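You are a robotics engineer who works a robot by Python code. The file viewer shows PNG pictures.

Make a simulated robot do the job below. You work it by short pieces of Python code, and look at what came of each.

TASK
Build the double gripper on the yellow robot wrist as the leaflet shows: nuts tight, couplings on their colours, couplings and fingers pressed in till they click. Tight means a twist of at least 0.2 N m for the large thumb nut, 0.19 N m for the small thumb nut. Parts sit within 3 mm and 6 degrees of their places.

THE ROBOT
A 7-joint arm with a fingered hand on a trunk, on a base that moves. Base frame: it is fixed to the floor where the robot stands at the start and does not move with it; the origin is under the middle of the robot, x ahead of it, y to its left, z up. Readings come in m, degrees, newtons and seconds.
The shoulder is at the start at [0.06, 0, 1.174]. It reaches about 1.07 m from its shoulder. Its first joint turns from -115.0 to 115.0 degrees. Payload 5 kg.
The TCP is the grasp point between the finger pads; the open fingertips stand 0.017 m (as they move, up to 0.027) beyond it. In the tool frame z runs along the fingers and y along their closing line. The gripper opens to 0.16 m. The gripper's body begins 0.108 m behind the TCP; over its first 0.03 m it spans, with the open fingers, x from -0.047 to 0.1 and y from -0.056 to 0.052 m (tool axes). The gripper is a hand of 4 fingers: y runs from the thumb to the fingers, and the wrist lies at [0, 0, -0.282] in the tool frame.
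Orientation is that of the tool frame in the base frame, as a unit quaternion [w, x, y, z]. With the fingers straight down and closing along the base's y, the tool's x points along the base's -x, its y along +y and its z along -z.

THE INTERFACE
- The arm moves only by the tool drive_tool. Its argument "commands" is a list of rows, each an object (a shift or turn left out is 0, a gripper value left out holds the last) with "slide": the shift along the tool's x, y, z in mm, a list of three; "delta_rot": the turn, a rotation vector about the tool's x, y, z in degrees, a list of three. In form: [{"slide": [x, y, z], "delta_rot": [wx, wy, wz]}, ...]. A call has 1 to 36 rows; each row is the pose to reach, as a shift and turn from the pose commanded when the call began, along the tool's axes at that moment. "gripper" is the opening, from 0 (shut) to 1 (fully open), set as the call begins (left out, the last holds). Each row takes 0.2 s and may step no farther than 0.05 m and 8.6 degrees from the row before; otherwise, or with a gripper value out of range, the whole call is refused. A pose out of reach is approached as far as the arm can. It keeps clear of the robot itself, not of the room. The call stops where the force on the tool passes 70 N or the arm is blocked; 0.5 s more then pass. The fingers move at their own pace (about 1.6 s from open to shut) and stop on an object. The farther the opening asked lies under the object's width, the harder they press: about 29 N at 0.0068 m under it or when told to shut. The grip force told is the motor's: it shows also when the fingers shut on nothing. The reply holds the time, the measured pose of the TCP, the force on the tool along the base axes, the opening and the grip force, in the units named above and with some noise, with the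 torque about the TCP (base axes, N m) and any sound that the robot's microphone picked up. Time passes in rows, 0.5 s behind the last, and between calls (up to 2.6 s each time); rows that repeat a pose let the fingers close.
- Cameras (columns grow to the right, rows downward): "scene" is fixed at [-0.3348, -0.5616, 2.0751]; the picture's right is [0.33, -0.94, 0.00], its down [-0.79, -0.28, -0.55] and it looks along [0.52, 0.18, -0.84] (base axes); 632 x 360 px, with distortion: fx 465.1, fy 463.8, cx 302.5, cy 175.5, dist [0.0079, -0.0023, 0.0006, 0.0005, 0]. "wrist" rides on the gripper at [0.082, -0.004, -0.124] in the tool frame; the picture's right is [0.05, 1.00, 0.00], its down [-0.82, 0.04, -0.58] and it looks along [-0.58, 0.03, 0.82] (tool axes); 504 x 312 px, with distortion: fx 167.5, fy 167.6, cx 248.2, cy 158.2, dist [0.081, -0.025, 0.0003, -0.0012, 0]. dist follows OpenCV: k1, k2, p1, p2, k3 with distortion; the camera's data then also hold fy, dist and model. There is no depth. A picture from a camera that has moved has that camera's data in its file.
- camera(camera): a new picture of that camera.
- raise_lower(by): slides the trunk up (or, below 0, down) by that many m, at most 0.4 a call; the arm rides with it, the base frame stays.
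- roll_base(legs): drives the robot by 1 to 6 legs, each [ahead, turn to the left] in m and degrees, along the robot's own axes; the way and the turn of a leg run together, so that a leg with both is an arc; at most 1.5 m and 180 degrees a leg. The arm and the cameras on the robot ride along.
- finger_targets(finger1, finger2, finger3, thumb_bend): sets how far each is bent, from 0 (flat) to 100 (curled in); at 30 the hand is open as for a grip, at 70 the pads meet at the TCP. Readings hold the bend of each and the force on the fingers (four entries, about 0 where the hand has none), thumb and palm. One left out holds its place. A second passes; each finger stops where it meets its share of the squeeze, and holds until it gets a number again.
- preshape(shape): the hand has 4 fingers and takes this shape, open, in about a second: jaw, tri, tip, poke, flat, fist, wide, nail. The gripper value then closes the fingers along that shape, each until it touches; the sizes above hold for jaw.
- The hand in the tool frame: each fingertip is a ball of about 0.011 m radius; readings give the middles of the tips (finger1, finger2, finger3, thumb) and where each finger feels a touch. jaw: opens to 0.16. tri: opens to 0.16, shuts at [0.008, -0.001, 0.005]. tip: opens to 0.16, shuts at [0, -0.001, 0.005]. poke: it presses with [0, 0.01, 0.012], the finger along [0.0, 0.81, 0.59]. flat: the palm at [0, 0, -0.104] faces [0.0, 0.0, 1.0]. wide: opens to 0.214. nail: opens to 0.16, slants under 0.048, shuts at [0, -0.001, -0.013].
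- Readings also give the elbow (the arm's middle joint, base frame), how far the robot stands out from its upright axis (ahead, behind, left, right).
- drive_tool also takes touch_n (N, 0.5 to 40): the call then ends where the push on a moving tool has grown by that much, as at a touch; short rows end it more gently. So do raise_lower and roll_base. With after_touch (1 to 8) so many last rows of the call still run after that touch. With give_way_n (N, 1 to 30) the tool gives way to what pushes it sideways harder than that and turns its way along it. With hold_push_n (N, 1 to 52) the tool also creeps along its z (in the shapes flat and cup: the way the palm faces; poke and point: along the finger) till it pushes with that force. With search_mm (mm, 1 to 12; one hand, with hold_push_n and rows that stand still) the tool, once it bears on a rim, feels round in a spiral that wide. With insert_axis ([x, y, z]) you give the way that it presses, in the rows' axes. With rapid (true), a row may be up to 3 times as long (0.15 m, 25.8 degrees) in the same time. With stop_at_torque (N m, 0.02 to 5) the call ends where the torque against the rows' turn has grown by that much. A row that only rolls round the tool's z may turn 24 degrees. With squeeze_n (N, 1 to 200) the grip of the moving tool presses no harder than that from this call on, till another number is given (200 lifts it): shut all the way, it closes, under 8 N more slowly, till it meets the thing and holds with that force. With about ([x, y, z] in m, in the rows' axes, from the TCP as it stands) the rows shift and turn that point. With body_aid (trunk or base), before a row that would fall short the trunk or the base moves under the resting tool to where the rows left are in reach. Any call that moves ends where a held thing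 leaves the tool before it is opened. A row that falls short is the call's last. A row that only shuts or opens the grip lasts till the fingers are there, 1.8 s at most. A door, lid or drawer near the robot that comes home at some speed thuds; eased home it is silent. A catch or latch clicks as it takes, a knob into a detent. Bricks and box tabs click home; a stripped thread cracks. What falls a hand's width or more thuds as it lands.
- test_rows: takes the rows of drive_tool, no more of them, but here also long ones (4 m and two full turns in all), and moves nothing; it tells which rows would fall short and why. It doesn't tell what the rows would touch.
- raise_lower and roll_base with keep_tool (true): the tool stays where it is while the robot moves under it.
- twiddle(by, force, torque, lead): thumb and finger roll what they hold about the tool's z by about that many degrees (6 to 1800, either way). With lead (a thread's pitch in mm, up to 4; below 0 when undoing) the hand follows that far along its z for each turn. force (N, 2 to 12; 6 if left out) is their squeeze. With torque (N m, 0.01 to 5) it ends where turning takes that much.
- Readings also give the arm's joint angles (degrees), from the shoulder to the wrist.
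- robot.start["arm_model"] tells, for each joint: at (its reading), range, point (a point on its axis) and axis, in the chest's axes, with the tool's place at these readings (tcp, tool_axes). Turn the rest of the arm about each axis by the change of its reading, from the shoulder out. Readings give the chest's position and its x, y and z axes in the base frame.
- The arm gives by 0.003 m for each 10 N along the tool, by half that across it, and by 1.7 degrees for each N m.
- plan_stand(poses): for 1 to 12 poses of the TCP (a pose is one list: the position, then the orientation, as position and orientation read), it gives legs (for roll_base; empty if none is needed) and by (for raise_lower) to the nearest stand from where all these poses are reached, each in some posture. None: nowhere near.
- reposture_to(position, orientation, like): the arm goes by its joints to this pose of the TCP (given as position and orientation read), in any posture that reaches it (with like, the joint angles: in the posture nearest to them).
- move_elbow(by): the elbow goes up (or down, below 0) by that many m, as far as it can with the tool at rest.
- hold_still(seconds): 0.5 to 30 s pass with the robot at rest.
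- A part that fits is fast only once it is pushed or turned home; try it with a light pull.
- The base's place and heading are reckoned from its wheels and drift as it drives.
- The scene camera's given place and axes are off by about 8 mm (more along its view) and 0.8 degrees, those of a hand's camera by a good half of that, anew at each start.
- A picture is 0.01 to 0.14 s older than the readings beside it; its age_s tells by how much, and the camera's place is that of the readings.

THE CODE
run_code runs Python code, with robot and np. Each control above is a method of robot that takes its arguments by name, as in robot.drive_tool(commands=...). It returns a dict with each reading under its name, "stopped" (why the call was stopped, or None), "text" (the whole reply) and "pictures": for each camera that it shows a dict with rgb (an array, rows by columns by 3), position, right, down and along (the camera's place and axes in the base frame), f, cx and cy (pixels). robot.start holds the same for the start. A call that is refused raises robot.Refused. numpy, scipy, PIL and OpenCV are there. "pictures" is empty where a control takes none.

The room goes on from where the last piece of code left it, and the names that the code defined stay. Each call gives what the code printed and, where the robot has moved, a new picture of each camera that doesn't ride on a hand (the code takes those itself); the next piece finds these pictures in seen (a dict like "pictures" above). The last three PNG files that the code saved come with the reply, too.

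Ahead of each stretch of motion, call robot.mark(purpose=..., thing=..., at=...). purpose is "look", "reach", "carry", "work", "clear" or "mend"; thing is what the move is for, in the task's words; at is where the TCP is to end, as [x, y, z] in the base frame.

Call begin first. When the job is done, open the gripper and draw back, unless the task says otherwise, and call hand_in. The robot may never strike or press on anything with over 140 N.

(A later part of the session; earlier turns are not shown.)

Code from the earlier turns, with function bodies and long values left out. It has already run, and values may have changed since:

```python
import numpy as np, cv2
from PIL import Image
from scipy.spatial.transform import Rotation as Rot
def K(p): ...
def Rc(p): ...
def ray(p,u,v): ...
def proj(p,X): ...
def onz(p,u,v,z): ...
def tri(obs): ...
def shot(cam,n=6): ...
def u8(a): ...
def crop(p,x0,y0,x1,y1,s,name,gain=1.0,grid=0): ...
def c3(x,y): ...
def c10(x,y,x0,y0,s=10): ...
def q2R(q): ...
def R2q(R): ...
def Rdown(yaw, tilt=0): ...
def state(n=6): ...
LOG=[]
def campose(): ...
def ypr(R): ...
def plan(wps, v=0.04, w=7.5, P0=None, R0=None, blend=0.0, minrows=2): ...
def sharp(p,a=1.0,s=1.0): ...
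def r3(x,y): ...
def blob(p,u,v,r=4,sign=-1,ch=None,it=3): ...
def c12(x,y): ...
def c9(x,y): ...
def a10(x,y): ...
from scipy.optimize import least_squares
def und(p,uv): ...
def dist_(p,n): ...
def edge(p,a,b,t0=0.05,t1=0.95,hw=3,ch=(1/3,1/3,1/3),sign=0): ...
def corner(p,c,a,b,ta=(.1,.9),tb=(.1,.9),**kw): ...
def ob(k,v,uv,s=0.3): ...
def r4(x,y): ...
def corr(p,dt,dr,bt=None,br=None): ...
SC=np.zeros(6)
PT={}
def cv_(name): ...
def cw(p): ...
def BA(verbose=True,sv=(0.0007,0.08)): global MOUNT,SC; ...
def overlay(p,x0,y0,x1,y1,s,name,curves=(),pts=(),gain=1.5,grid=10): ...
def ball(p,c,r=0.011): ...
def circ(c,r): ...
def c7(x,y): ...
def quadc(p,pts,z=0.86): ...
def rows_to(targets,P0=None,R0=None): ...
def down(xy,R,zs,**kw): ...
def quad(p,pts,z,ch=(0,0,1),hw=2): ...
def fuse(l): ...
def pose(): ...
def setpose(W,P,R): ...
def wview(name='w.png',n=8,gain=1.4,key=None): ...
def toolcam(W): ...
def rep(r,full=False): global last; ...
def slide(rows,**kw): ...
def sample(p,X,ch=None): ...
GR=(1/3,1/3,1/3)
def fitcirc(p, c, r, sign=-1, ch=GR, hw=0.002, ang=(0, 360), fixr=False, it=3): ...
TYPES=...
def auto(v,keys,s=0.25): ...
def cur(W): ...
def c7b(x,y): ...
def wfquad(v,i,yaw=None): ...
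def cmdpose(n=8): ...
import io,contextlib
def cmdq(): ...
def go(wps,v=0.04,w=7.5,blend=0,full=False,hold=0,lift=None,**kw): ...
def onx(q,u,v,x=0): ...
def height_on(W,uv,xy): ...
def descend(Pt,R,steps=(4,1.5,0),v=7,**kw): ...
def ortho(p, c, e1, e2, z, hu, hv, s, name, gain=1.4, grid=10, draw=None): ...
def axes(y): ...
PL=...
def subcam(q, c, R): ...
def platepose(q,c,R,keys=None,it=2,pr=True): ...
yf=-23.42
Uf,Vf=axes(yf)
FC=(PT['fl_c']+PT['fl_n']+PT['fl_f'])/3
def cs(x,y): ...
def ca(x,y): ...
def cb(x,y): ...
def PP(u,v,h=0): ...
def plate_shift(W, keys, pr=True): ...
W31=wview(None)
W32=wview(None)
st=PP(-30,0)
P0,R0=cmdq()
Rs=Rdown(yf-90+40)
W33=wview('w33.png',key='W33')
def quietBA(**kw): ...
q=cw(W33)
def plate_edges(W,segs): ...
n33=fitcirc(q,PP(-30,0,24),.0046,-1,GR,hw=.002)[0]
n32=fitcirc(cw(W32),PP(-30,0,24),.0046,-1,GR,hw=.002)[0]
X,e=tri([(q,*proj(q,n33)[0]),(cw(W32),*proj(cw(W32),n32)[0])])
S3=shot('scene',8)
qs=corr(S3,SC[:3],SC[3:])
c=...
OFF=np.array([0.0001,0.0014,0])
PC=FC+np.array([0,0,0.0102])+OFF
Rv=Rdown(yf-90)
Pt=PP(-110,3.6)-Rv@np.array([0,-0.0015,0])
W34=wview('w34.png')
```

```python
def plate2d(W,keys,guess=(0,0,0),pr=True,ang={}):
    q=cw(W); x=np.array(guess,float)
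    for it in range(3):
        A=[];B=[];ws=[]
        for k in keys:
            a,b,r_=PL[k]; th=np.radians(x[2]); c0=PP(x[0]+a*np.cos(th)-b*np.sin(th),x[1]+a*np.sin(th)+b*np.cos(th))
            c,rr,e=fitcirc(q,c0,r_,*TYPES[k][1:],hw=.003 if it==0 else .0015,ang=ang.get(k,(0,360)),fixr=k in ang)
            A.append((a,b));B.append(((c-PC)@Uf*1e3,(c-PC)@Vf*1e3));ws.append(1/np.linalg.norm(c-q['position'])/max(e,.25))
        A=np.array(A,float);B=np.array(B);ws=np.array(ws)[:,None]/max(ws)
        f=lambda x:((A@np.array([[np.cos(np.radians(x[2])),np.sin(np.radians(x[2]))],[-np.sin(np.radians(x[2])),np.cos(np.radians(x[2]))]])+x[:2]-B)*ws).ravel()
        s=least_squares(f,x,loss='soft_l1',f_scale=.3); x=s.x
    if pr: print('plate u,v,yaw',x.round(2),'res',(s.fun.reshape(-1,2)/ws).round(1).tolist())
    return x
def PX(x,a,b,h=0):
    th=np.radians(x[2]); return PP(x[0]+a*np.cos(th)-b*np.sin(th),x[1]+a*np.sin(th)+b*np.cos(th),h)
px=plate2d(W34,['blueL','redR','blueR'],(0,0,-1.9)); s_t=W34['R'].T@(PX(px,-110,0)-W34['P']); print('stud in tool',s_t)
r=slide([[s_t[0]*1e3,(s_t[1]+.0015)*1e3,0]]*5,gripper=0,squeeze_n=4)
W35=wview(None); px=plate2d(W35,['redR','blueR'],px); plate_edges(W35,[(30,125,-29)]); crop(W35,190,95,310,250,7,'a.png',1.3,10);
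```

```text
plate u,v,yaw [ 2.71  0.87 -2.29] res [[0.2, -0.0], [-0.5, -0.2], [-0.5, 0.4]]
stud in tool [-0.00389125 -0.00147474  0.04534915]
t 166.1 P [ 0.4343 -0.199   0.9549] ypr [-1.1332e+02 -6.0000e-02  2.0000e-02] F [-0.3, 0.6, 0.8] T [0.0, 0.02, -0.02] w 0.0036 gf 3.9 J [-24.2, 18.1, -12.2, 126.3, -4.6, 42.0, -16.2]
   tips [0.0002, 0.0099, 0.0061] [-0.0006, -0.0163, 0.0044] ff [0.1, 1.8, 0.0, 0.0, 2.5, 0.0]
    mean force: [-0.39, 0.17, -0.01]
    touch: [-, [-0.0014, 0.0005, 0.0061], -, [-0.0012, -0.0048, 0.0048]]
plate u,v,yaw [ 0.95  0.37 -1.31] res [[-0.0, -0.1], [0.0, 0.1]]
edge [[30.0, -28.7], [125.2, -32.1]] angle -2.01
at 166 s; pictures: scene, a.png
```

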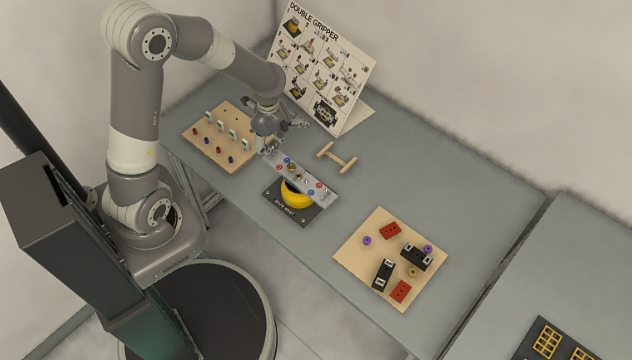

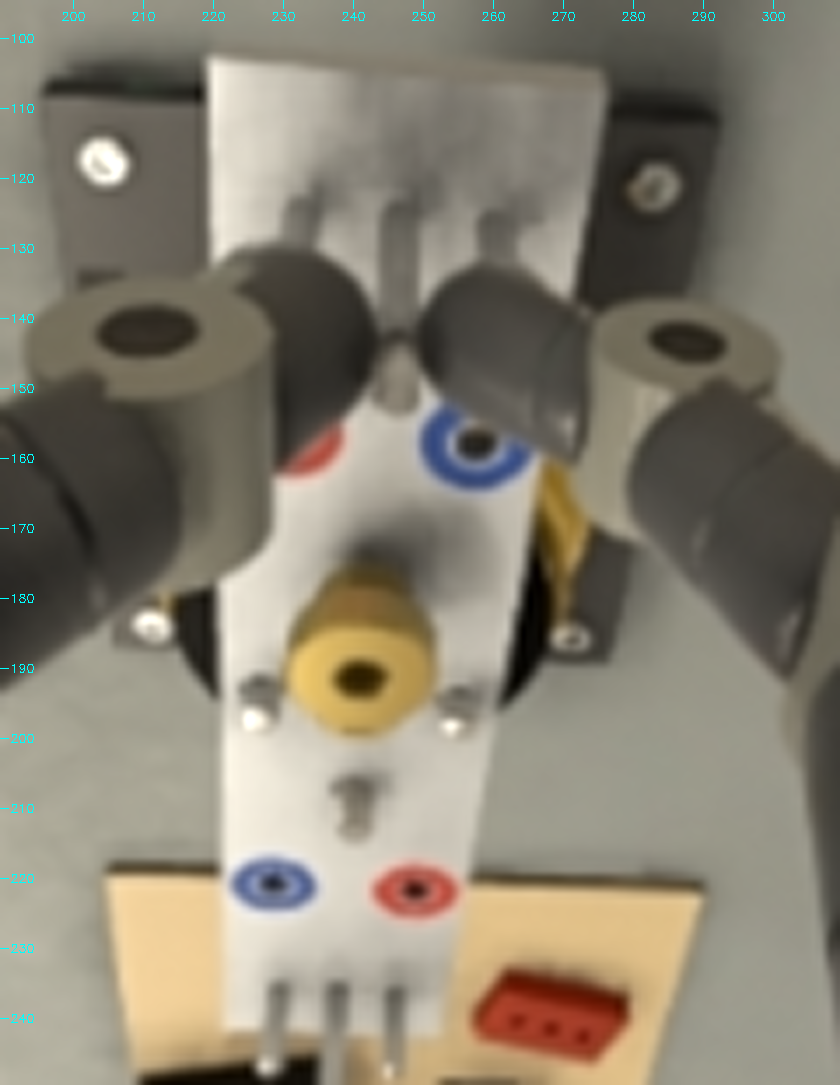

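```python
r=slide([[0,-1.2,0],[0,-2.5,0],[0,-3.8,0]])
W36=wview(None); plate_edges(W36,[(-20,125,-29),(-20,125,29),(-128,-113,-29),(-128,-113,29)]); px=plate2d(W36,['redR','blueR'])
q=cw(W36)
for k in ('scNL','scBL'):
    c,rr,e=fitcirc(q,PT[k]+OFF,.0055,1,GR,hw=.003); c=c-PT[k]-OFF; print(k,round(c@Uf*1e3,1),round(c@Vf*1e3,1))
ortho(q,PC,Uf,Vf,PC[2],140,45,5.5,'a.png',1.3,draw=[(np.array([PP(-130,-29),PP(130,-29),PP(130,29),PP(-130,29),PP(-130,-29)]),(0,255,0))]);
```

```text
t 167.2 P [ 0.4291 -0.1977  0.9555] ypr [-1.134e+02 -7.000e-02  1.200e-01] F [0.5, 0.3, 0.1] T [-0.01, 0.01, 0.02] w 0.0037 gf 3.9 J [-24.2, 17.6, -12.2, 127.1, -4.5, 41.5, -16.1]
   tips [0.0, 0.0114, 0.0059] [0.0005, -0.0139, 0.0034] ff [0.0, 3.6, 0.0, 0.0, 3.3, 0.1]
    touch: [-, [-0.0007, 0.0035, 0.0059], -, [-0.0006, -0.0033, 0.0052]]
edge [[-20.0, -29.2], [125.1, -29.8]] angle -0.27
edge [[-20.0, 29.1], [125.1, 29.5]] angle 0.18
edge [[-128.1, -28.1], [-113.1, -28.1]] angle -0.09
edge [[-127.8, 30.6], [-112.8, 30.5]] angle -0.3
plate u,v,yaw [ 3.67  0.31 -0.8 ] res [[-0.0, -0.3], [0.0, 0.1]]
scNL 1.4 0.4
scBL 1.3 0.8
at 167 s; pictures: scene, a.png
```

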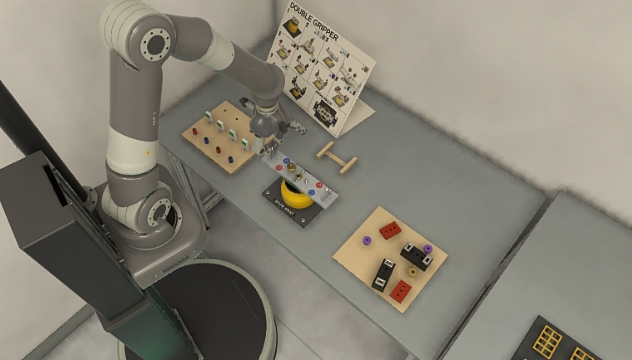

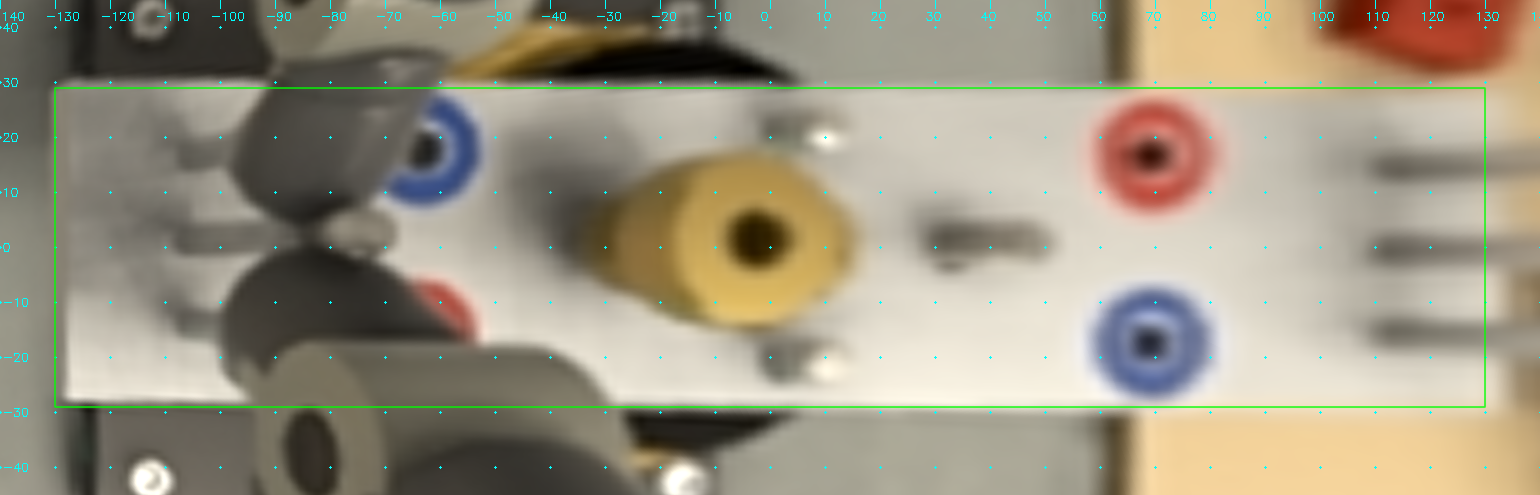

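```python
OFF=np.array([0.0002,0.0005,0]); PC=FC+np.array([0,0,0.0102])+OFF
st=PP(-30,0); robot.mark(purpose='reach',thing='large thumb nut',at=[st[0],st[1],0.936])
Ra=Rdown(yf-90+42); P0,R0=cmdq()
r=slide([[0,0,0]],gripper=0.225)
r=go([(P0+Uf*0.035+[0,0,0.008],R0),(np.array([st[0],st[1],0.962]),Ra),(np.array([st[0],st[1],0.950]),Ra)],v=0.025,w=8,blend=0.6)
W37=wview(None); px=plate2d(W37,['redL','blueL']); q=cw(W37)
n37=fitcirc(q,PP(-30,0,24.5),.0046,-1,GR,hw=.002)[0]; uv37=proj(q,n37)[0]
q36=cw(W36); n36=fitcirc(q36,PP(-30,0,24.5),.0046,-1,GR,hw=.003)[0]
print('nut by plate axis',height_on(W37,uv37,PX(px,-30,0))-PC, 'nut',n37-PX(px,-30,0,24.5))
crop(W37,190,70,320,185,9,'a.png',1.5,10);
```

```text
t 168.9 P [ 0.4291 -0.1977  0.9555] ypr [-1.134e+02 -9.000e-02  6.000e-02] F [0.4, 0.3, -0.7] T [-0.01, -0.01, 0.03] w 0.0357 gf 0.1 J [-24.2, 17.6, -12.2, 127.1, -4.6, 41.5, -16.1]
   tips [0.0002, 0.0276, 0.0057] [-0.0002, -0.0308, 0.0039] ff [0.1, 0.1, 0.0, 0.1, 0.0, 0.0]
    mean force: [0.01, 0.34, 0.39]
t 171.4 P [ 0.3982 -0.2681  0.9515] ypr [-7.157e+01 -0.000e+00 -2.000e-02] F [-0.5, -0.3, -0.1] T [0.01, 0.0, 0.01] w 0.0357 gf 0.2 J [-7.4, 18.6, -5.4, 126.0, -7.8, 41.4, -65.4]
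   tips [0.0002, 0.0276, 0.0057] [-0.0002, -0.0308, 0.0039] ff [0.1, 0.1, 0.1, 0.0, 0.1, 0.1]
    err to target (mm) [1.1 0.5 1.5]
plate u,v,yaw [ 1.03  0.44 -0.37] res [[0.0, 0.0], [-0.0, -0.1]]
nut by plate axis [0.01263481 0.02653494 0.02370771] nut [0.00039314 0.00060363 0.        ]
at 171 s; pictures: scene, a.png
```

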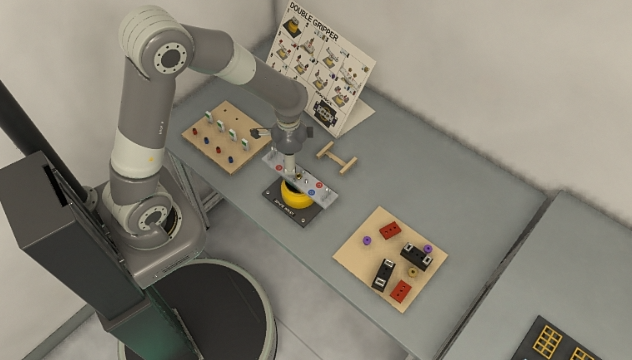

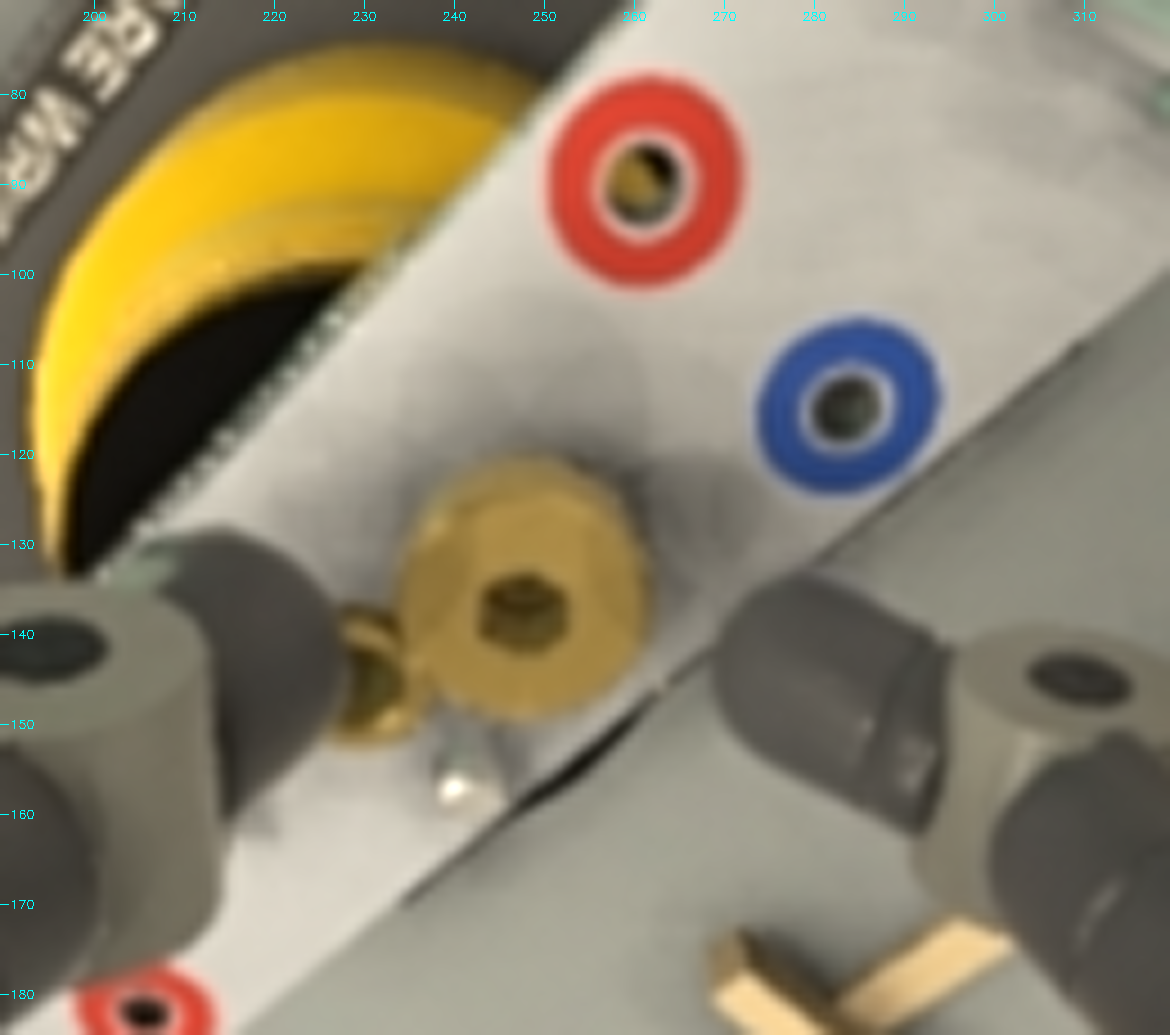

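```python
ax=PX(px,-30,0); NC=np.array([ax[0]-0.0005,ax[1]-0.0002,0.9345])
r=descend(NC,Ra,steps=(4,1.5,0),v=7,touch_n=3)
robot.mark(purpose='work',thing='large thumb nut',at=NC.round(4).tolist())
def turn_rows(total,first=8,step=23.5):
    n=int(np.ceil((abs(total)-first)/step)); return np.sign(total)*(first+np.arange(n+1)/max(n,1)*(abs(total)-first))
def brief(r,tag=''):
    global last; last=r
    c,Rcam=campose(); LOG.append((np.array(r['position']),q2R(r['orientation']),c,Rcam,np.array(r['ft_force']))); P,R=pose()
    ex=[ln for ln in r['text'].split('\n') if not ln.startswith(tuple(k+':' for k in robot.start.keys())+('joints allow','touch:','mean force'))]
    print(tag,'t',r['time'],P.round(4),'yaw',ypr(R)[0],'F',r['ft_force'],'T',r['ft_torque'],'w',r['grip_width'],'ff',r['finger forces'][1],r['finger forces'][4],'J',r['joint angles'][0],r['joint angles'][2],r['joint angles'][6],r.get('touch',''),ex)
    return r
def fwd(total,sq=8,tq=0.13):
    rows=[{'slide':[0,0,0]}]+[{'delta_rot':[0,0,float(a)]} for a in turn_rows(total,first=12)]
    return brief(robot.drive_tool(commands=rows,gripper=0,squeeze_n=sq,stop_at_torque=tq),'fwd')
def back(Pt,Rt,g):
    P0,R0=cmdq(); rv=np.degrees(Rot.from_matrix(R0.T@Rt).as_rotvec()); s=(R0.T@(Pt-P0)*1e3).round(2).tolist()
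    rows=[{'slide':[0,0,0]}]
    for a in turn_rows(rv[2]): 
        Ri=Rt@Rot.from_euler('z',a-rv[2],degrees=True).as_matrix(); rows.append({'slide':s,'delta_rot':np.degrees(Rot.from_matrix(R0.T@Ri).as_rotvec()).round(4).tolist()})
    return brief(robot.drive_tool(commands=rows,gripper=g),'back')
r=fwd(100)
W38=wview('w38.png')
```

```text
t 172.9 P [ 0.3978 -0.2705  0.9373] ypr [-7.167e+01 -6.000e-02 -1.000e-01] F [-0.6, 0.0, 1.1] T [-0.02, 0.05, 0.0] w 0.0362 gf 0.0 J [-6.9, 20.4, -5.2, 126.2, -6.9, 39.0, -65.2]
   tips [0.0002, 0.0276, 0.0057] [-0.0004, -0.0294, 0.0036] ff [0.1, 0.0, 0.0, 0.0, 0.8, 0.1]
    touch: [-, -, -, [-0.0055, -0.0337, 0.0189]]
    stopped in row 4: the force on the tool changed by as much as was asked; the commanded pose now lies on the row's line, as far along as the tool got
    err to target (mm) [ 1.1 -0.4  2.8]
fwd t 175.0 [ 0.3971 -0.271   0.9359] yaw -171.54 F [-2.0, -0.5, 0.4] T [0.02, 0.04, 0.01] w 0.0244 ff 6.1 5.7 J -26.5 -27.1 21.4 [None, [0.0009, 0.0126, 0.0059], None, [-0.0007, -0.0143, 0.0036]] []
at 175 s; pictures: scene, w38.png
```

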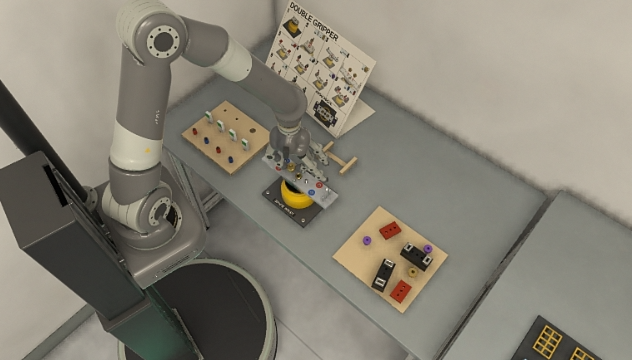

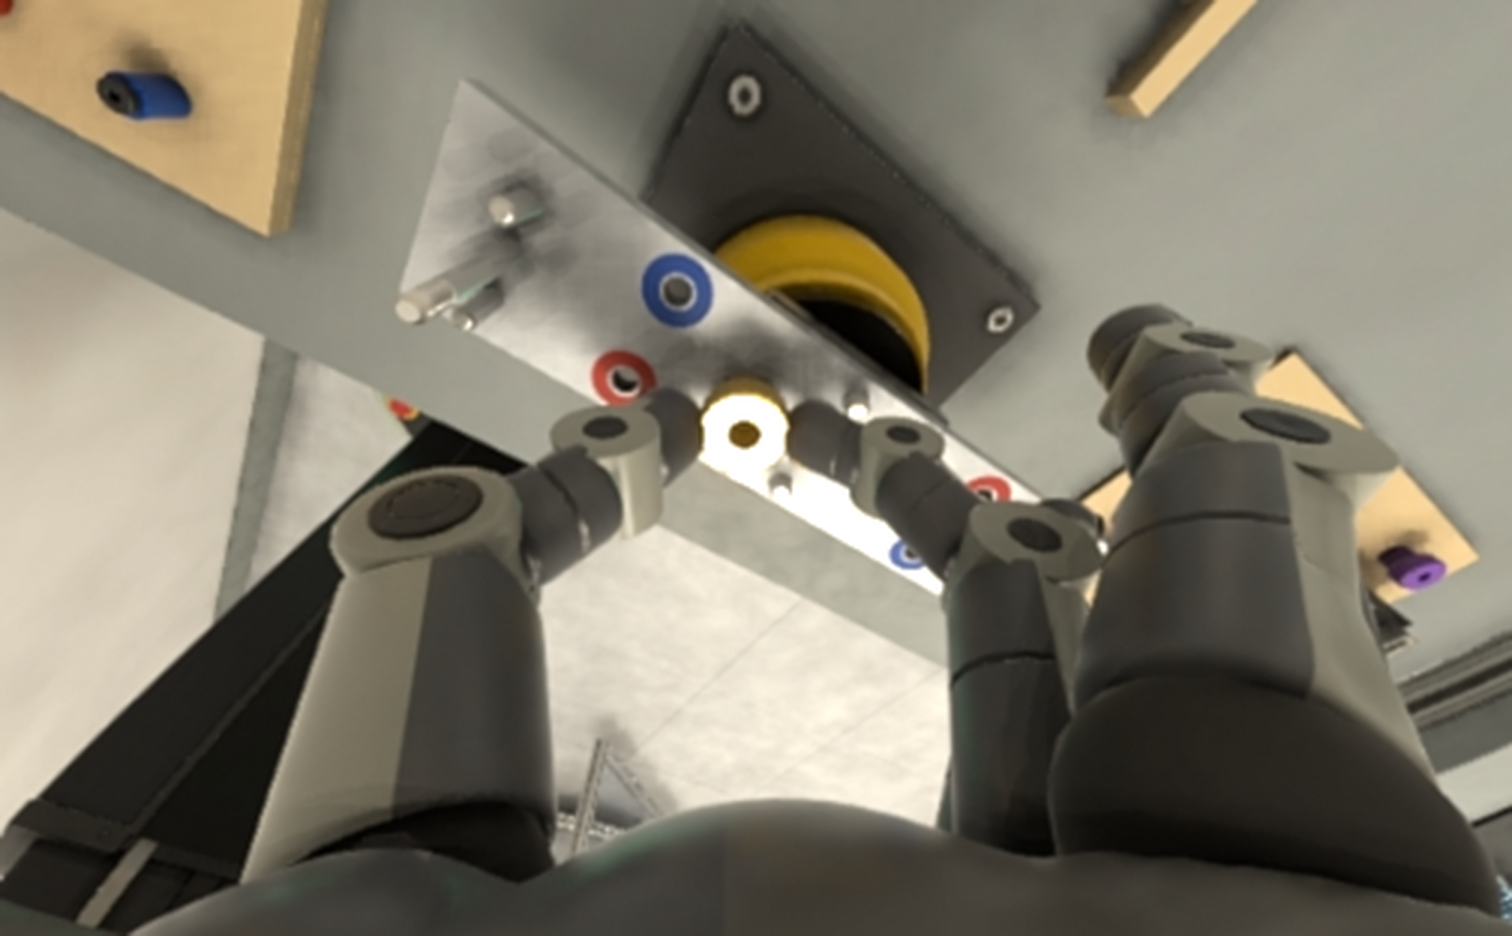

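```python
def back(Pt,Rt,g,lift=2.5):
    P0,R0=cmdq(); rv=np.degrees(Rot.from_matrix(R0.T@Rt).as_rotvec()); s=(R0.T@(Pt-P0)*1e3).round(2); up=s+[0,0,-lift]
    rows=[{'slide':[0,0,0]}] if lift==0 else [{'slide':[0,0,-lift*.3]},{'slide':[0,0,-lift]}]
    tot=abs(rv[2]); sg=np.sign(rv[2]); n=max(int(np.ceil((tot-16)/23.5)),0)
    A=[min(8,tot)]+([8+(tot-16)*(i+1)/n for i in range(n)] if n else [])+[tot]
    for i,a in enumerate(A):
        Ri=Rt@Rot.from_euler('z',sg*a-rv[2],degrees=True).as_matrix(); rows.append({'slide':(s if i==len(A)-1 else up).tolist(),'delta_rot':np.degrees(Rot.from_matrix(R0.T@Ri).as_rotvec()).round(4).tolist()})
    return brief(robot.drive_tool(commands=rows,gripper=g),'back')
Ra=Rdown(yf-90+28); NC=np.array([0.3970,-0.2700,0.9345]); turned=0
for i in range(5):
    r=back(NC,Ra,0.205); r=fwd(86)
    if r['stopped']: break
    turned+=86; NC[2]-=1.25e-3*86/360
W39=wview(None); px=plate2d(W39,['blueL','redL'],ang={'redL':(120,300)}); crop(W39,180,70,320,185,9,'a.png',1.1,10);
```

```text
back t 177.5 [ 0.3976 -0.2707  0.934 ] yaw -85.15 F [0.1, -1.0, 0.3] T [0.02, -0.01, 0.01] w 0.0327 ff 0.1 0.0 J -9.4 -7.9 -53.1  []
fwd t 179.8 [ 0.396  -0.2698  0.934 ] yaw -171.61 F [-1.8, -0.3, -1.2] T [-0.02, 0.01, 0.01] w 0.0229 ff 6.7 6.3 J -26.6 -27.2 21.1 [None, [0.0001, 0.0119, 0.006], None, [-0.0009, -0.0127, 0.0038]] []
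back t 182.3 [ 0.3981 -0.2711  0.933 ] yaw -85.1 F [-0.4, 0.0, -0.6] T [0.0, 0.02, 0.01] w 0.0317 ff 0.0 0.0 J -9.4 -8.0 -53.4  []
fwd t 184.5 [ 0.3968 -0.2708  0.9336] yaw -171.75 F [-2.7, -0.6, 0.3] T [-0.06, 0.0, 0.03] w 0.0226 ff 6.4 6.8 J -26.7 -27.4 20.9 [None, [-0.0009, 0.0121, 0.0064], None, [0.0008, -0.014, 0.0032]] []
back t 187.0 [ 0.3976 -0.2706  0.9337] yaw -85.06 F [0.7, -1.3, 0.2] T [0.0, 0.01, 0.02] w 0.0335 ff 0.1 0.0 J -9.7 -8.3 -53.5  []
fwd t 189.3 [ 0.397  -0.2703  0.9339] yaw -171.66 F [-4.1, 0.0, 0.0] T [-0.02, 0.01, 0.02] w 0.022 ff 6.0 7.3 J -26.9 -27.6 20.6 [None, [0.0, 0.0133, 0.0066], None, [0.0011, -0.0141, 0.0034]] []
back t 191.8 [ 0.3983 -0.2698  0.9338] yaw -85.19 F [0.3, 0.4, -0.2] T [0.01, 0.01, -0.03] w 0.0313 ff 0.0 0.0 J -10.1 -8.4 -52.8  []
fwd t 194.0 [ 0.3975 -0.2714  0.9328] yaw -171.67 F [-0.5, 0.9, 0.8] T [0.04, 0.02, -0.02] w 0.0218 ff 6.7 7.2 J -27.3 -27.8 21.2 [None, [-0.002, 0.0135, 0.0063], None, [0.0025, -0.0145, 0.0034]] []
back t 196.7 [ 0.3972 -0.271   0.9343] yaw -85.42 F [-0.1, 0.6, 0.0] T [-0.02, 0.01, 0.02] w 0.0303 ff 0.1 0.1 J -10.0 -8.6 -53.4  []
fwd t 198.8 [ 0.3962 -0.2704  0.933 ] yaw -171.8 F [-2.0, 0.7, 0.1] T [-0.02, 0.02, 0.07] w 0.0224 ff 6.3 7.4 J -27.0 -27.8 20.4 [None, [-0.0023, 0.0134, 0.0064], None, [0.0017, -0.014, 0.0039]] []
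plate u,v,yaw [ 0.59 -5.9  -5.44] res [[0.0, 0.1], [-0.1, -0.9]]
at 199 s; pictures: scene, a.png
```

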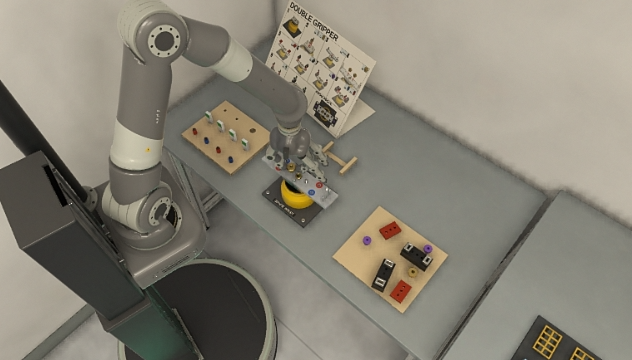

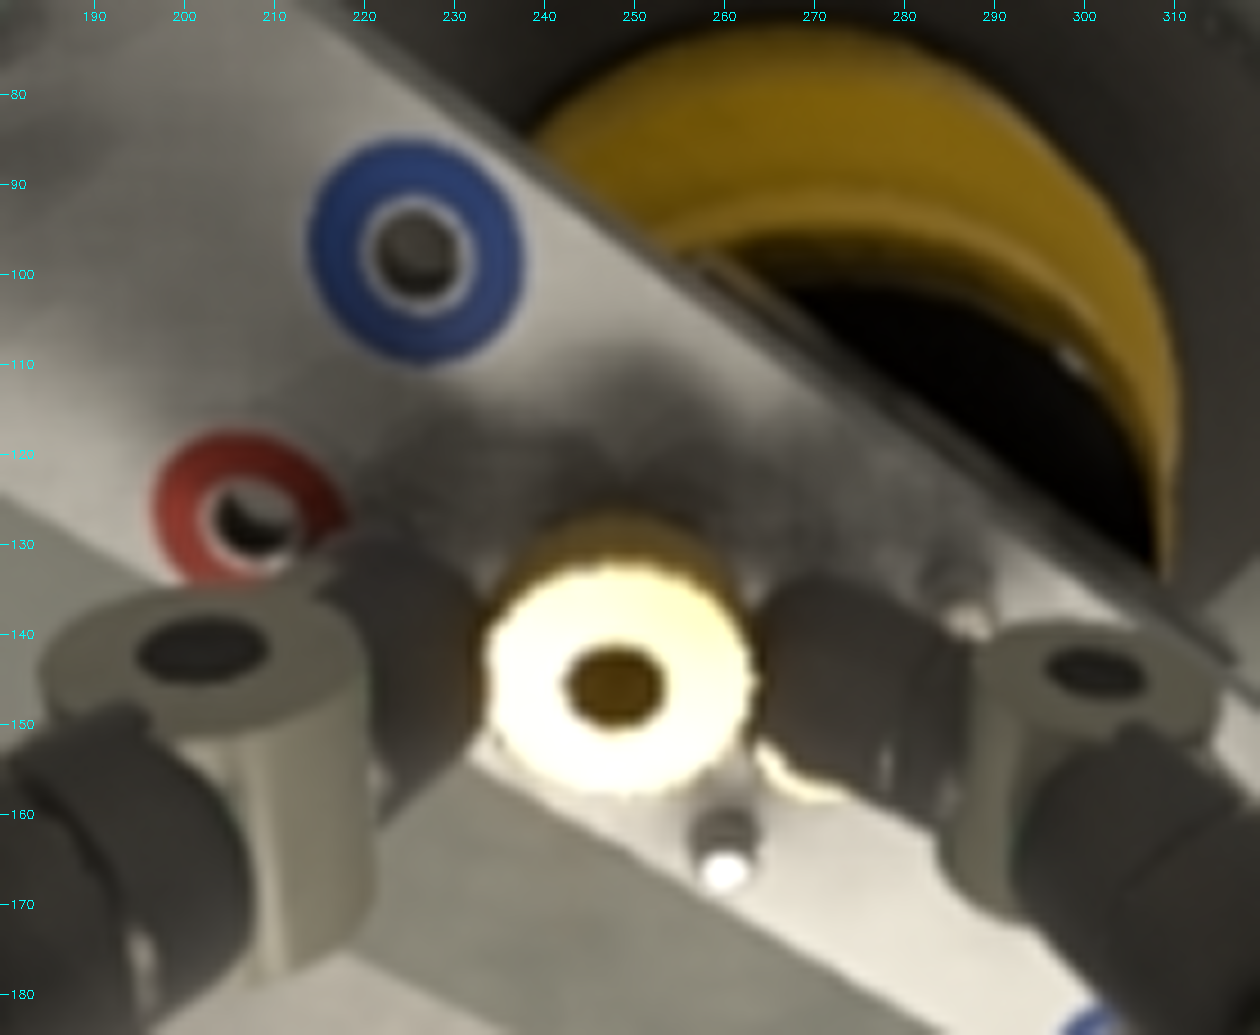

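```python
def nut_h(W,u,keys,h0,rb=.0046,ang={},yaw=-0.3):
    q=cw(W); ds=[]
    for k in keys:
        a,b,r_=PL[k]; c0=PX((0,0,yaw),a,b); c,rr,e=fitcirc(q,c0,r_,*TYPES[k][1:],hw=.003); c,rr,e=fitcirc(q,c,rr,*TYPES[k][1:],hw=.0015); ds.append(c-c0)
    d=np.mean(ds,0); axp=PX((0,0,yaw),u,0)+d
    c,rr,e=fitcirc(q,axp+[0,0,h0/1e3],rb,-1,GR,hw=.002); X=height_on(W,proj(q,c)[0],axp)
    print('shift',(d*1e3).round(1)[:2],'axis',axp.round(4)[:2],'nut top',round((X[2]-PC[2])*1e3,1),'side err',(np.linalg.norm((X-axp)[:2])*1e3).round(1)); return axp,X[2]
nut_h(W31,-30,['redL','blueL'],27,yaw=0);nut_h(W37,-30,['redL','blueL'],24);nut_h(W38,-30,['blueL'],24);nut_h(W39,-30,['blueL'],22)
plate_edges(W39,[(-125,-20,29)]); plate_edges(W38,[(-125,-20,29)])
```

```text
shift [ 1.1 -2.3] axis [ 0.3981 -0.271 ] nut top 24.7 side err 0.4
shift [ 0.1 -1.2] axis [ 0.3973 -0.2699] nut top 23.6 side err 0.6
shift [-0.3 -1.9] axis [ 0.3969 -0.2706] nut top 22.8 side err 0.6
shift [-1.1 -2.1] axis [ 0.3961 -0.2708] nut top 22.0 side err 1.1
edge [[-124.6, 30.5], [-20.0, 28.3]] angle -1.23
edge [[-124.6, 30.3], [-20.0, 29.5]] angle -0.47
at 199 s; pictures: none, as the robot has not moved
```

```python
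for W in (W38,W39):
    q=cw(W)
    for k in ('scBL','scBR'):
        c,rr,e=fitcirc(q,PT[k]+OFF,.0055,1,GR,hw=.003); c=c-PT[k]-OFF; print(k,round(c@Uf*1e3,1),round(c@Vf*1e3,1),end='; ')
    print(); plate_edges(W,[(-125,-70,29),(-60,10,29),(-126,-118,-29)])
a=ortho(cw(W38),PC,Uf,Vf,PC[2],140,45,5.5,None,1.3,draw=[(np.array([PP(-130,-29),PP(130,-29),PP(130,29),PP(-130,29),PP(-130,-29)]),(0,255,0))])
b_=ortho(cw(W39),PC,Uf,Vf,PC[2],140,45,5.5,None,1.3,draw=[(np.array([PP(-130,-29),PP(130,-29),PP(130,29),PP(-130,29),PP(-130,-29)]),(0,255,0))])
Image.fromarray(np.vstack([a,b_])).save('a.png')
def scene_plate(keys=('redL','blueL','redR','blueR')):
    S=shot('scene',10); qs=corr(S,SC[:3],SC[3:])
    for k in keys:
        a,b,r_=PL[k]; c=onz(qs,*blob(S,*proj(qs,PP(a,b)-OFF)[0],4.7,1,TYPES[k][2]),PC[2])-PC+OFF; print(k,round(c@Uf*1e3,1),round(c@Vf*1e3,1),end='; ')
    print(); return S
S4=scene_plate(); crop(S4,250,135,350,220,10,'b.png',1.2);
```

```text
scBL 1.1 1.0; scBR 1.3 1.8; 
edge [[-124.6, 30.3], [-69.9, 29.8]] angle -0.48
edge [[-60.0, 29.2], [9.4, 31.8]] angle 2.15
edge [[-125.9, -30.3], [-118.3, -26.8]] angle 24.82
scBL 2.1 0.3; scBR 2.2 -0.8; 
edge [[-124.6, 30.5], [-70.0, 29.3]] angle -1.29
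edge [[-60.0, 28.6], [9.8, 29.9]] angle 1.11
edge [[-125.4, -31.6], [-118.5, -26.9]] angle 33.97
redL -65.9 -21.7; blueL -61.1 22.0; redR 66.1 17.0; blueR 65.6 -16.7;
at 199 s; pictures: a.png, b.png
```

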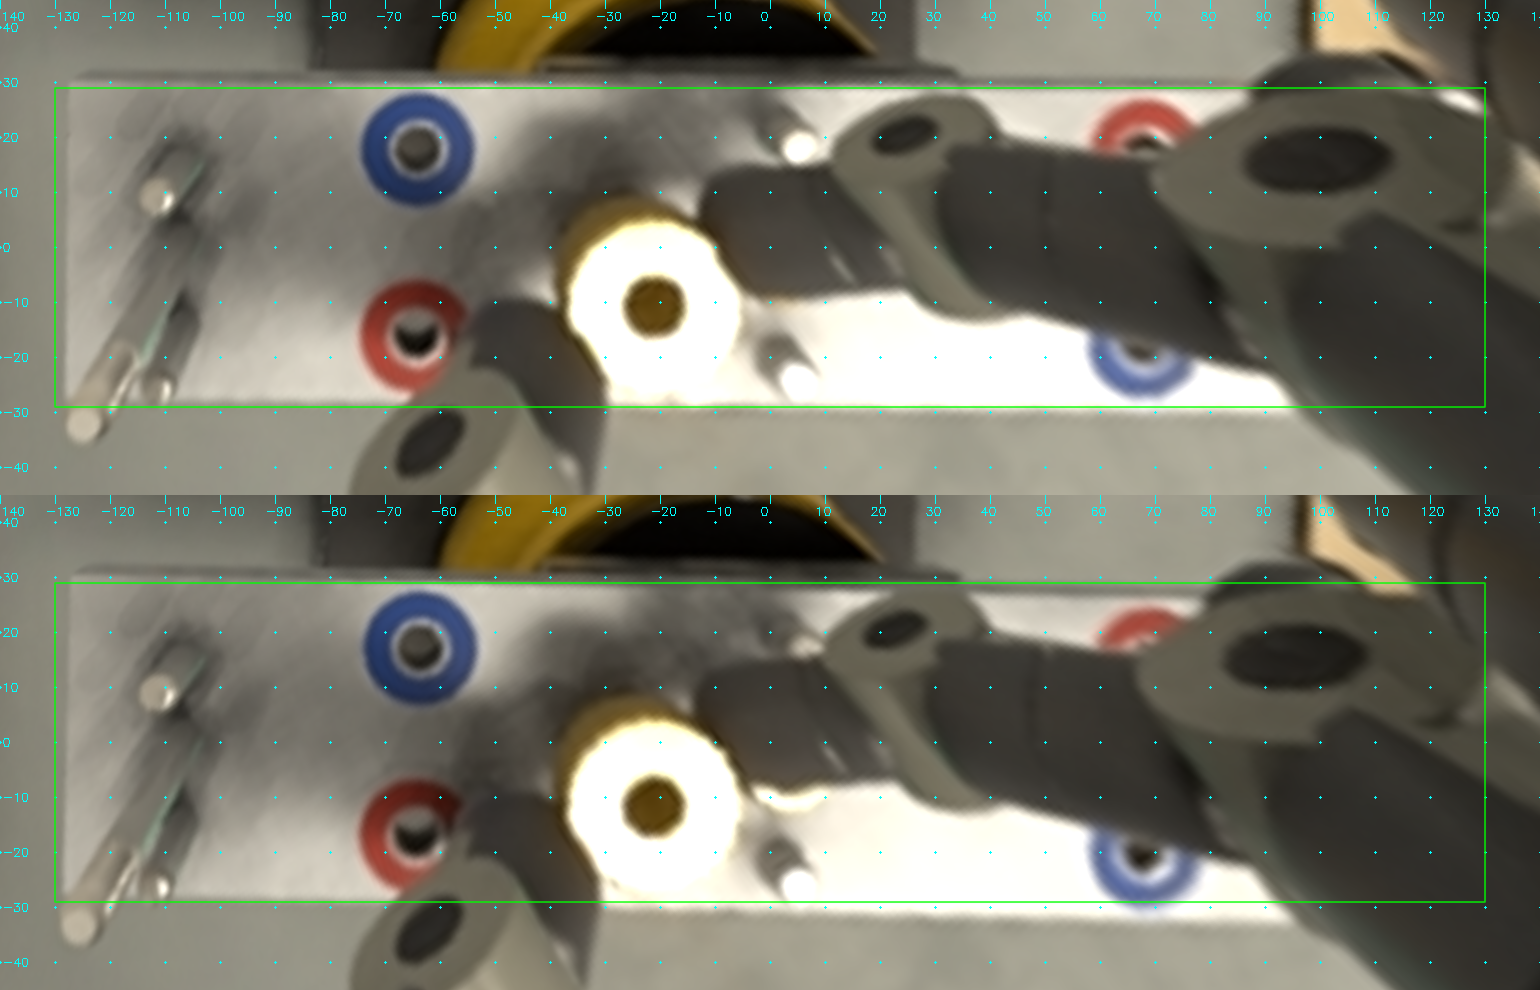

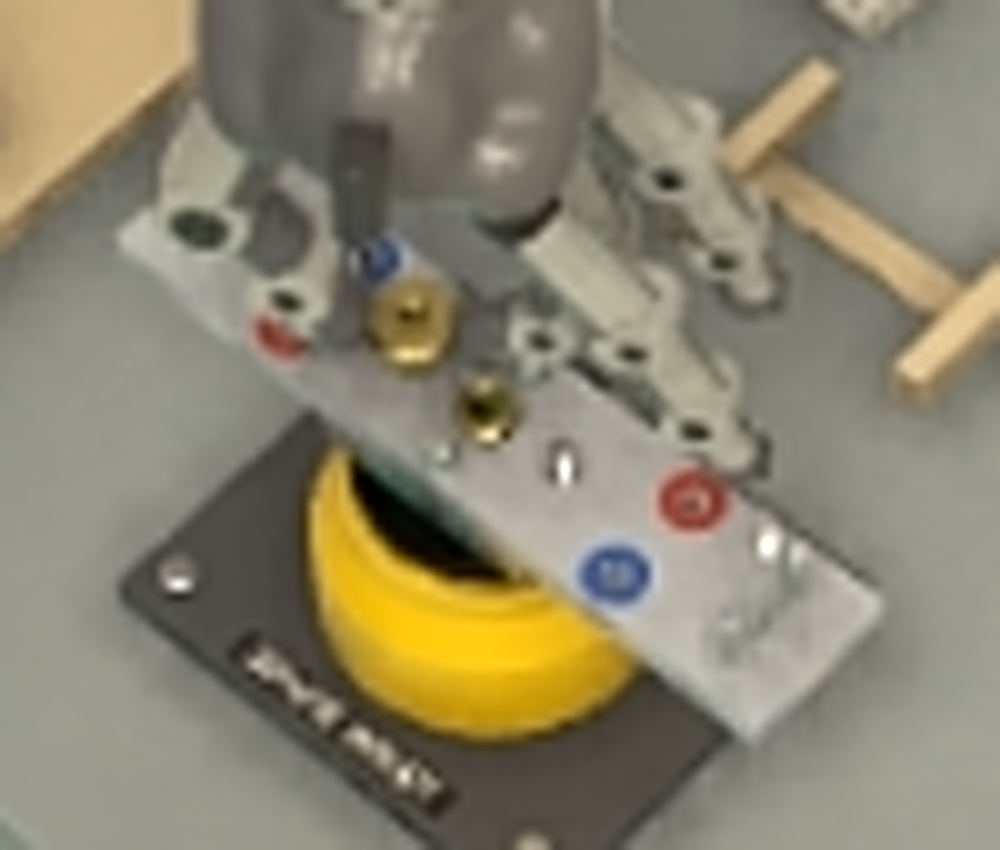

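```python
def tight(total,sq=16,tq=0.25,step=8):
    n=int(np.ceil(total/step)); rows=[{'slide':[0,0,0]}]+[{'delta_rot':[0,0,total*(i+1)/n]} for i in range(n)]
    return brief(robot.drive_tool(commands=rows,gripper=0,squeeze_n=sq,stop_at_torque=tq),'tight')
NC=np.array([0.3966,-0.2704,0.9328])
r=back(NC,Ra,0.205); r=tight(86)
print(r['text'])
```

```text
back t 201.3 [ 0.3967 -0.2709  0.9303] yaw -85.29 F [0.7, -0.3, 0.5] T [0.01, -0.01, -0.01] w 0.0309 ff 0.0 0.1 J -10.0 -8.6 -53.4  []
tight t 204.7 [ 0.3963 -0.2705  0.9313] yaw -171.75 F [-2.3, 0.0, 0.8] T [-0.06, 0.01, 0.02] w 0.0215 ff 14.2 14.8 J -27.3 -28.1 20.4 [None, [-0.0009, 0.0135, 0.0055], None, [0.0017, -0.014, 0.0036]] []
time: 204.7
position: [0.3965, -0.2699, 0.9314]
orientation: [0.0, 0.997, 0.073, -0.002]
ft_force: [-2.3, 0.0, 0.8]
ft_torque: [-0.06, 0.01, 0.02]
grip_width: 0.0215
grip_force: 15.9
shape: tip
bend: [26.0, 65.0, 26.0, 64.0]
finger forces: [0.0, 14.2, 0.0, 0.0, 14.8, 0.0]
fingertips: [[0.0295, 0.0958, 0.0043], [-0.0003, 0.0216, 0.0055], [-0.0305, 0.0959, 0.0053], [0.0003, -0.0235, 0.0044]]
touch: [-, [-0.0009, 0.0135, 0.0055], -, [0.0017, -0.014, 0.0036]]
joint angles: [-27.3, 23.3, -28.1, 126.4, 8.8, 39.9, 20.4]
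elbow: [0.2274, -0.0787, 1.5184]
joints allow a turn about the tool's z of: [240.0, -250.0]
trunk travel left (down, up): [-0.785, 0.205]
robot x, y, heading: [-0.0025, -0.001, -36.1]
stands out: [0.585, 0.302, 0.345, 0.345]
chest position: [-0.0007, 0.0006, 1.1754]
chest axes: [[0.8069, -0.5906, 0.0], [0.5906, 0.8069, 0.0], [0.0, -0.0001, 1.0]]
at 205 s; pictures: scene
```

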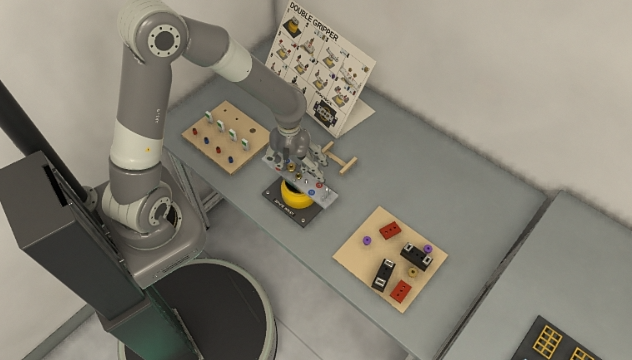

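```python
for i in range(4):
    NC[2]=max(NC[2]-0.0003,0.9322)
    r=back(NC,Ra,0.205); r=tight(86,step=12.3)
    if r['stopped'] or r['ft_torque'][2]>0.12: break
print(r['text']); W40=wview(None); nut_h(W40,-30,['blueL'],21); crop(W40,180,70,320,185,9,'a.png',1.1,10);
```

```text
back t 207.3 [ 0.3978 -0.2703  0.9324] yaw -85.01 F [-0.4, 1.0, -0.2] T [0.01, -0.02, 0.02] w 0.0305 ff 0.0 0.0 J -9.9 -8.5 -53.5  []
tight t 209.7 [ 0.3964 -0.2705  0.9317] yaw -171.74 F [-2.8, -0.7, -0.7] T [-0.04, 0.03, 0.02] w 0.0225 ff 13.8 13.2 J -28.8 -29.8 19.1 [None, [-0.0007, 0.0132, 0.0065], None, [0.0021, -0.0148, 0.0044]] []
back t 212.4 [ 0.397  -0.2692  0.9317] yaw -85.21 F [-0.4, -0.2, 0.2] T [-0.02, -0.02, -0.02] w 0.0318 ff 0.1 0.0 J -9.9 -8.3 -53.1  []
tight t 215.1 [ 0.3977 -0.271   0.9314] yaw -171.62 F [1.7, 0.5, -0.1] T [-0.01, 0.0, 0.04] w 0.0224 ff 13.4 13.5 J -28.9 -29.8 19.4 [None, [-0.001, 0.0137, 0.0057], None, [0.0029, -0.015, 0.0041]] []
back t 217.6 [ 0.3967 -0.2698  0.9322] yaw -85.35 F [0.8, 0.3, -0.4] T [0.0, 0.01, -0.03] w 0.03 ff 0.0 0.0 J -9.7 -8.2 -53.0  []
tight t 220.0 [ 0.3964 -0.2705  0.9309] yaw -171.86 F [-1.5, 2.8, 1.0] T [-0.02, 0.01, 0.02] w 0.022 ff 12.5 15.7 J -28.5 -29.5 19.1 [None, [-0.0016, 0.0142, 0.0061], None, [0.0018, -0.0139, 0.0042]] []
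back t 222.5 [ 0.3981 -0.2691  0.9318] yaw -85.2 F [1.5, -0.3, -0.6] T [-0.01, 0.01, 0.0] w 0.034 ff 0.0 0.0 J -9.4 -8.0 -53.4  []
tight t 225.1 [ 0.3961 -0.2701  0.9312] yaw -171.51 F [-0.2, -0.8, -0.1] T [-0.03, 0.0, 0.01] w 0.0235 ff 13.7 12.9 J -28.4 -29.4 19.1 [None, [-0.0015, 0.0129, 0.0061], None, [0.0018, -0.0141, 0.0025]] []
time: 225.1
position: [0.3958, -0.2695, 0.9307]
orientation: [0.0, 0.997, 0.074, 0.002]
ft_force: [-0.2, -0.8, -0.1]
ft_torque: [-0.03, 0.0, 0.01]
grip_width: 0.0235
grip_force: 15.7
shape: tip
bend: [26.0, 65.0, 27.0, 64.0]
finger forces: [0.1, 13.7, 0.0, 0.0, 12.9, 0.0]
fingertips: [[0.0298, 0.0938, 0.0047], [0.0001, 0.0206, 0.0048], [-0.0299, 0.0952, 0.0058], [-0.0005, -0.0246, 0.0034]]
touch: [-, [-0.0015, 0.0129, 0.0061], -, [0.0018, -0.0141, 0.0025]]
joint angles: [-28.4, 23.3, -29.4, 126.6, 10.0, 39.9, 19.1]
elbow: [0.2275, -0.0788, 1.5186]
joints allow a turn about the tool's z of: [240.0, -250.0]
trunk travel left (down, up): [-0.785, 0.205]
robot x, y, heading: [-0.0026, -0.001, -36.1]
stands out: [0.585, 0.302, 0.345, 0.345]
chest position: [-0.0006, 0.0008, 1.1749]
chest axes: [[0.8069, -0.5907, -0.0001], [0.5907, 0.8069, -0.0001], [0.0001, 0.0, 1.0]]
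shift [-0.9 -1.1] axis [ 0.3963 -0.2698] nut top 19.9 side err 0.6
at 225 s; pictures: scene, a.png
```

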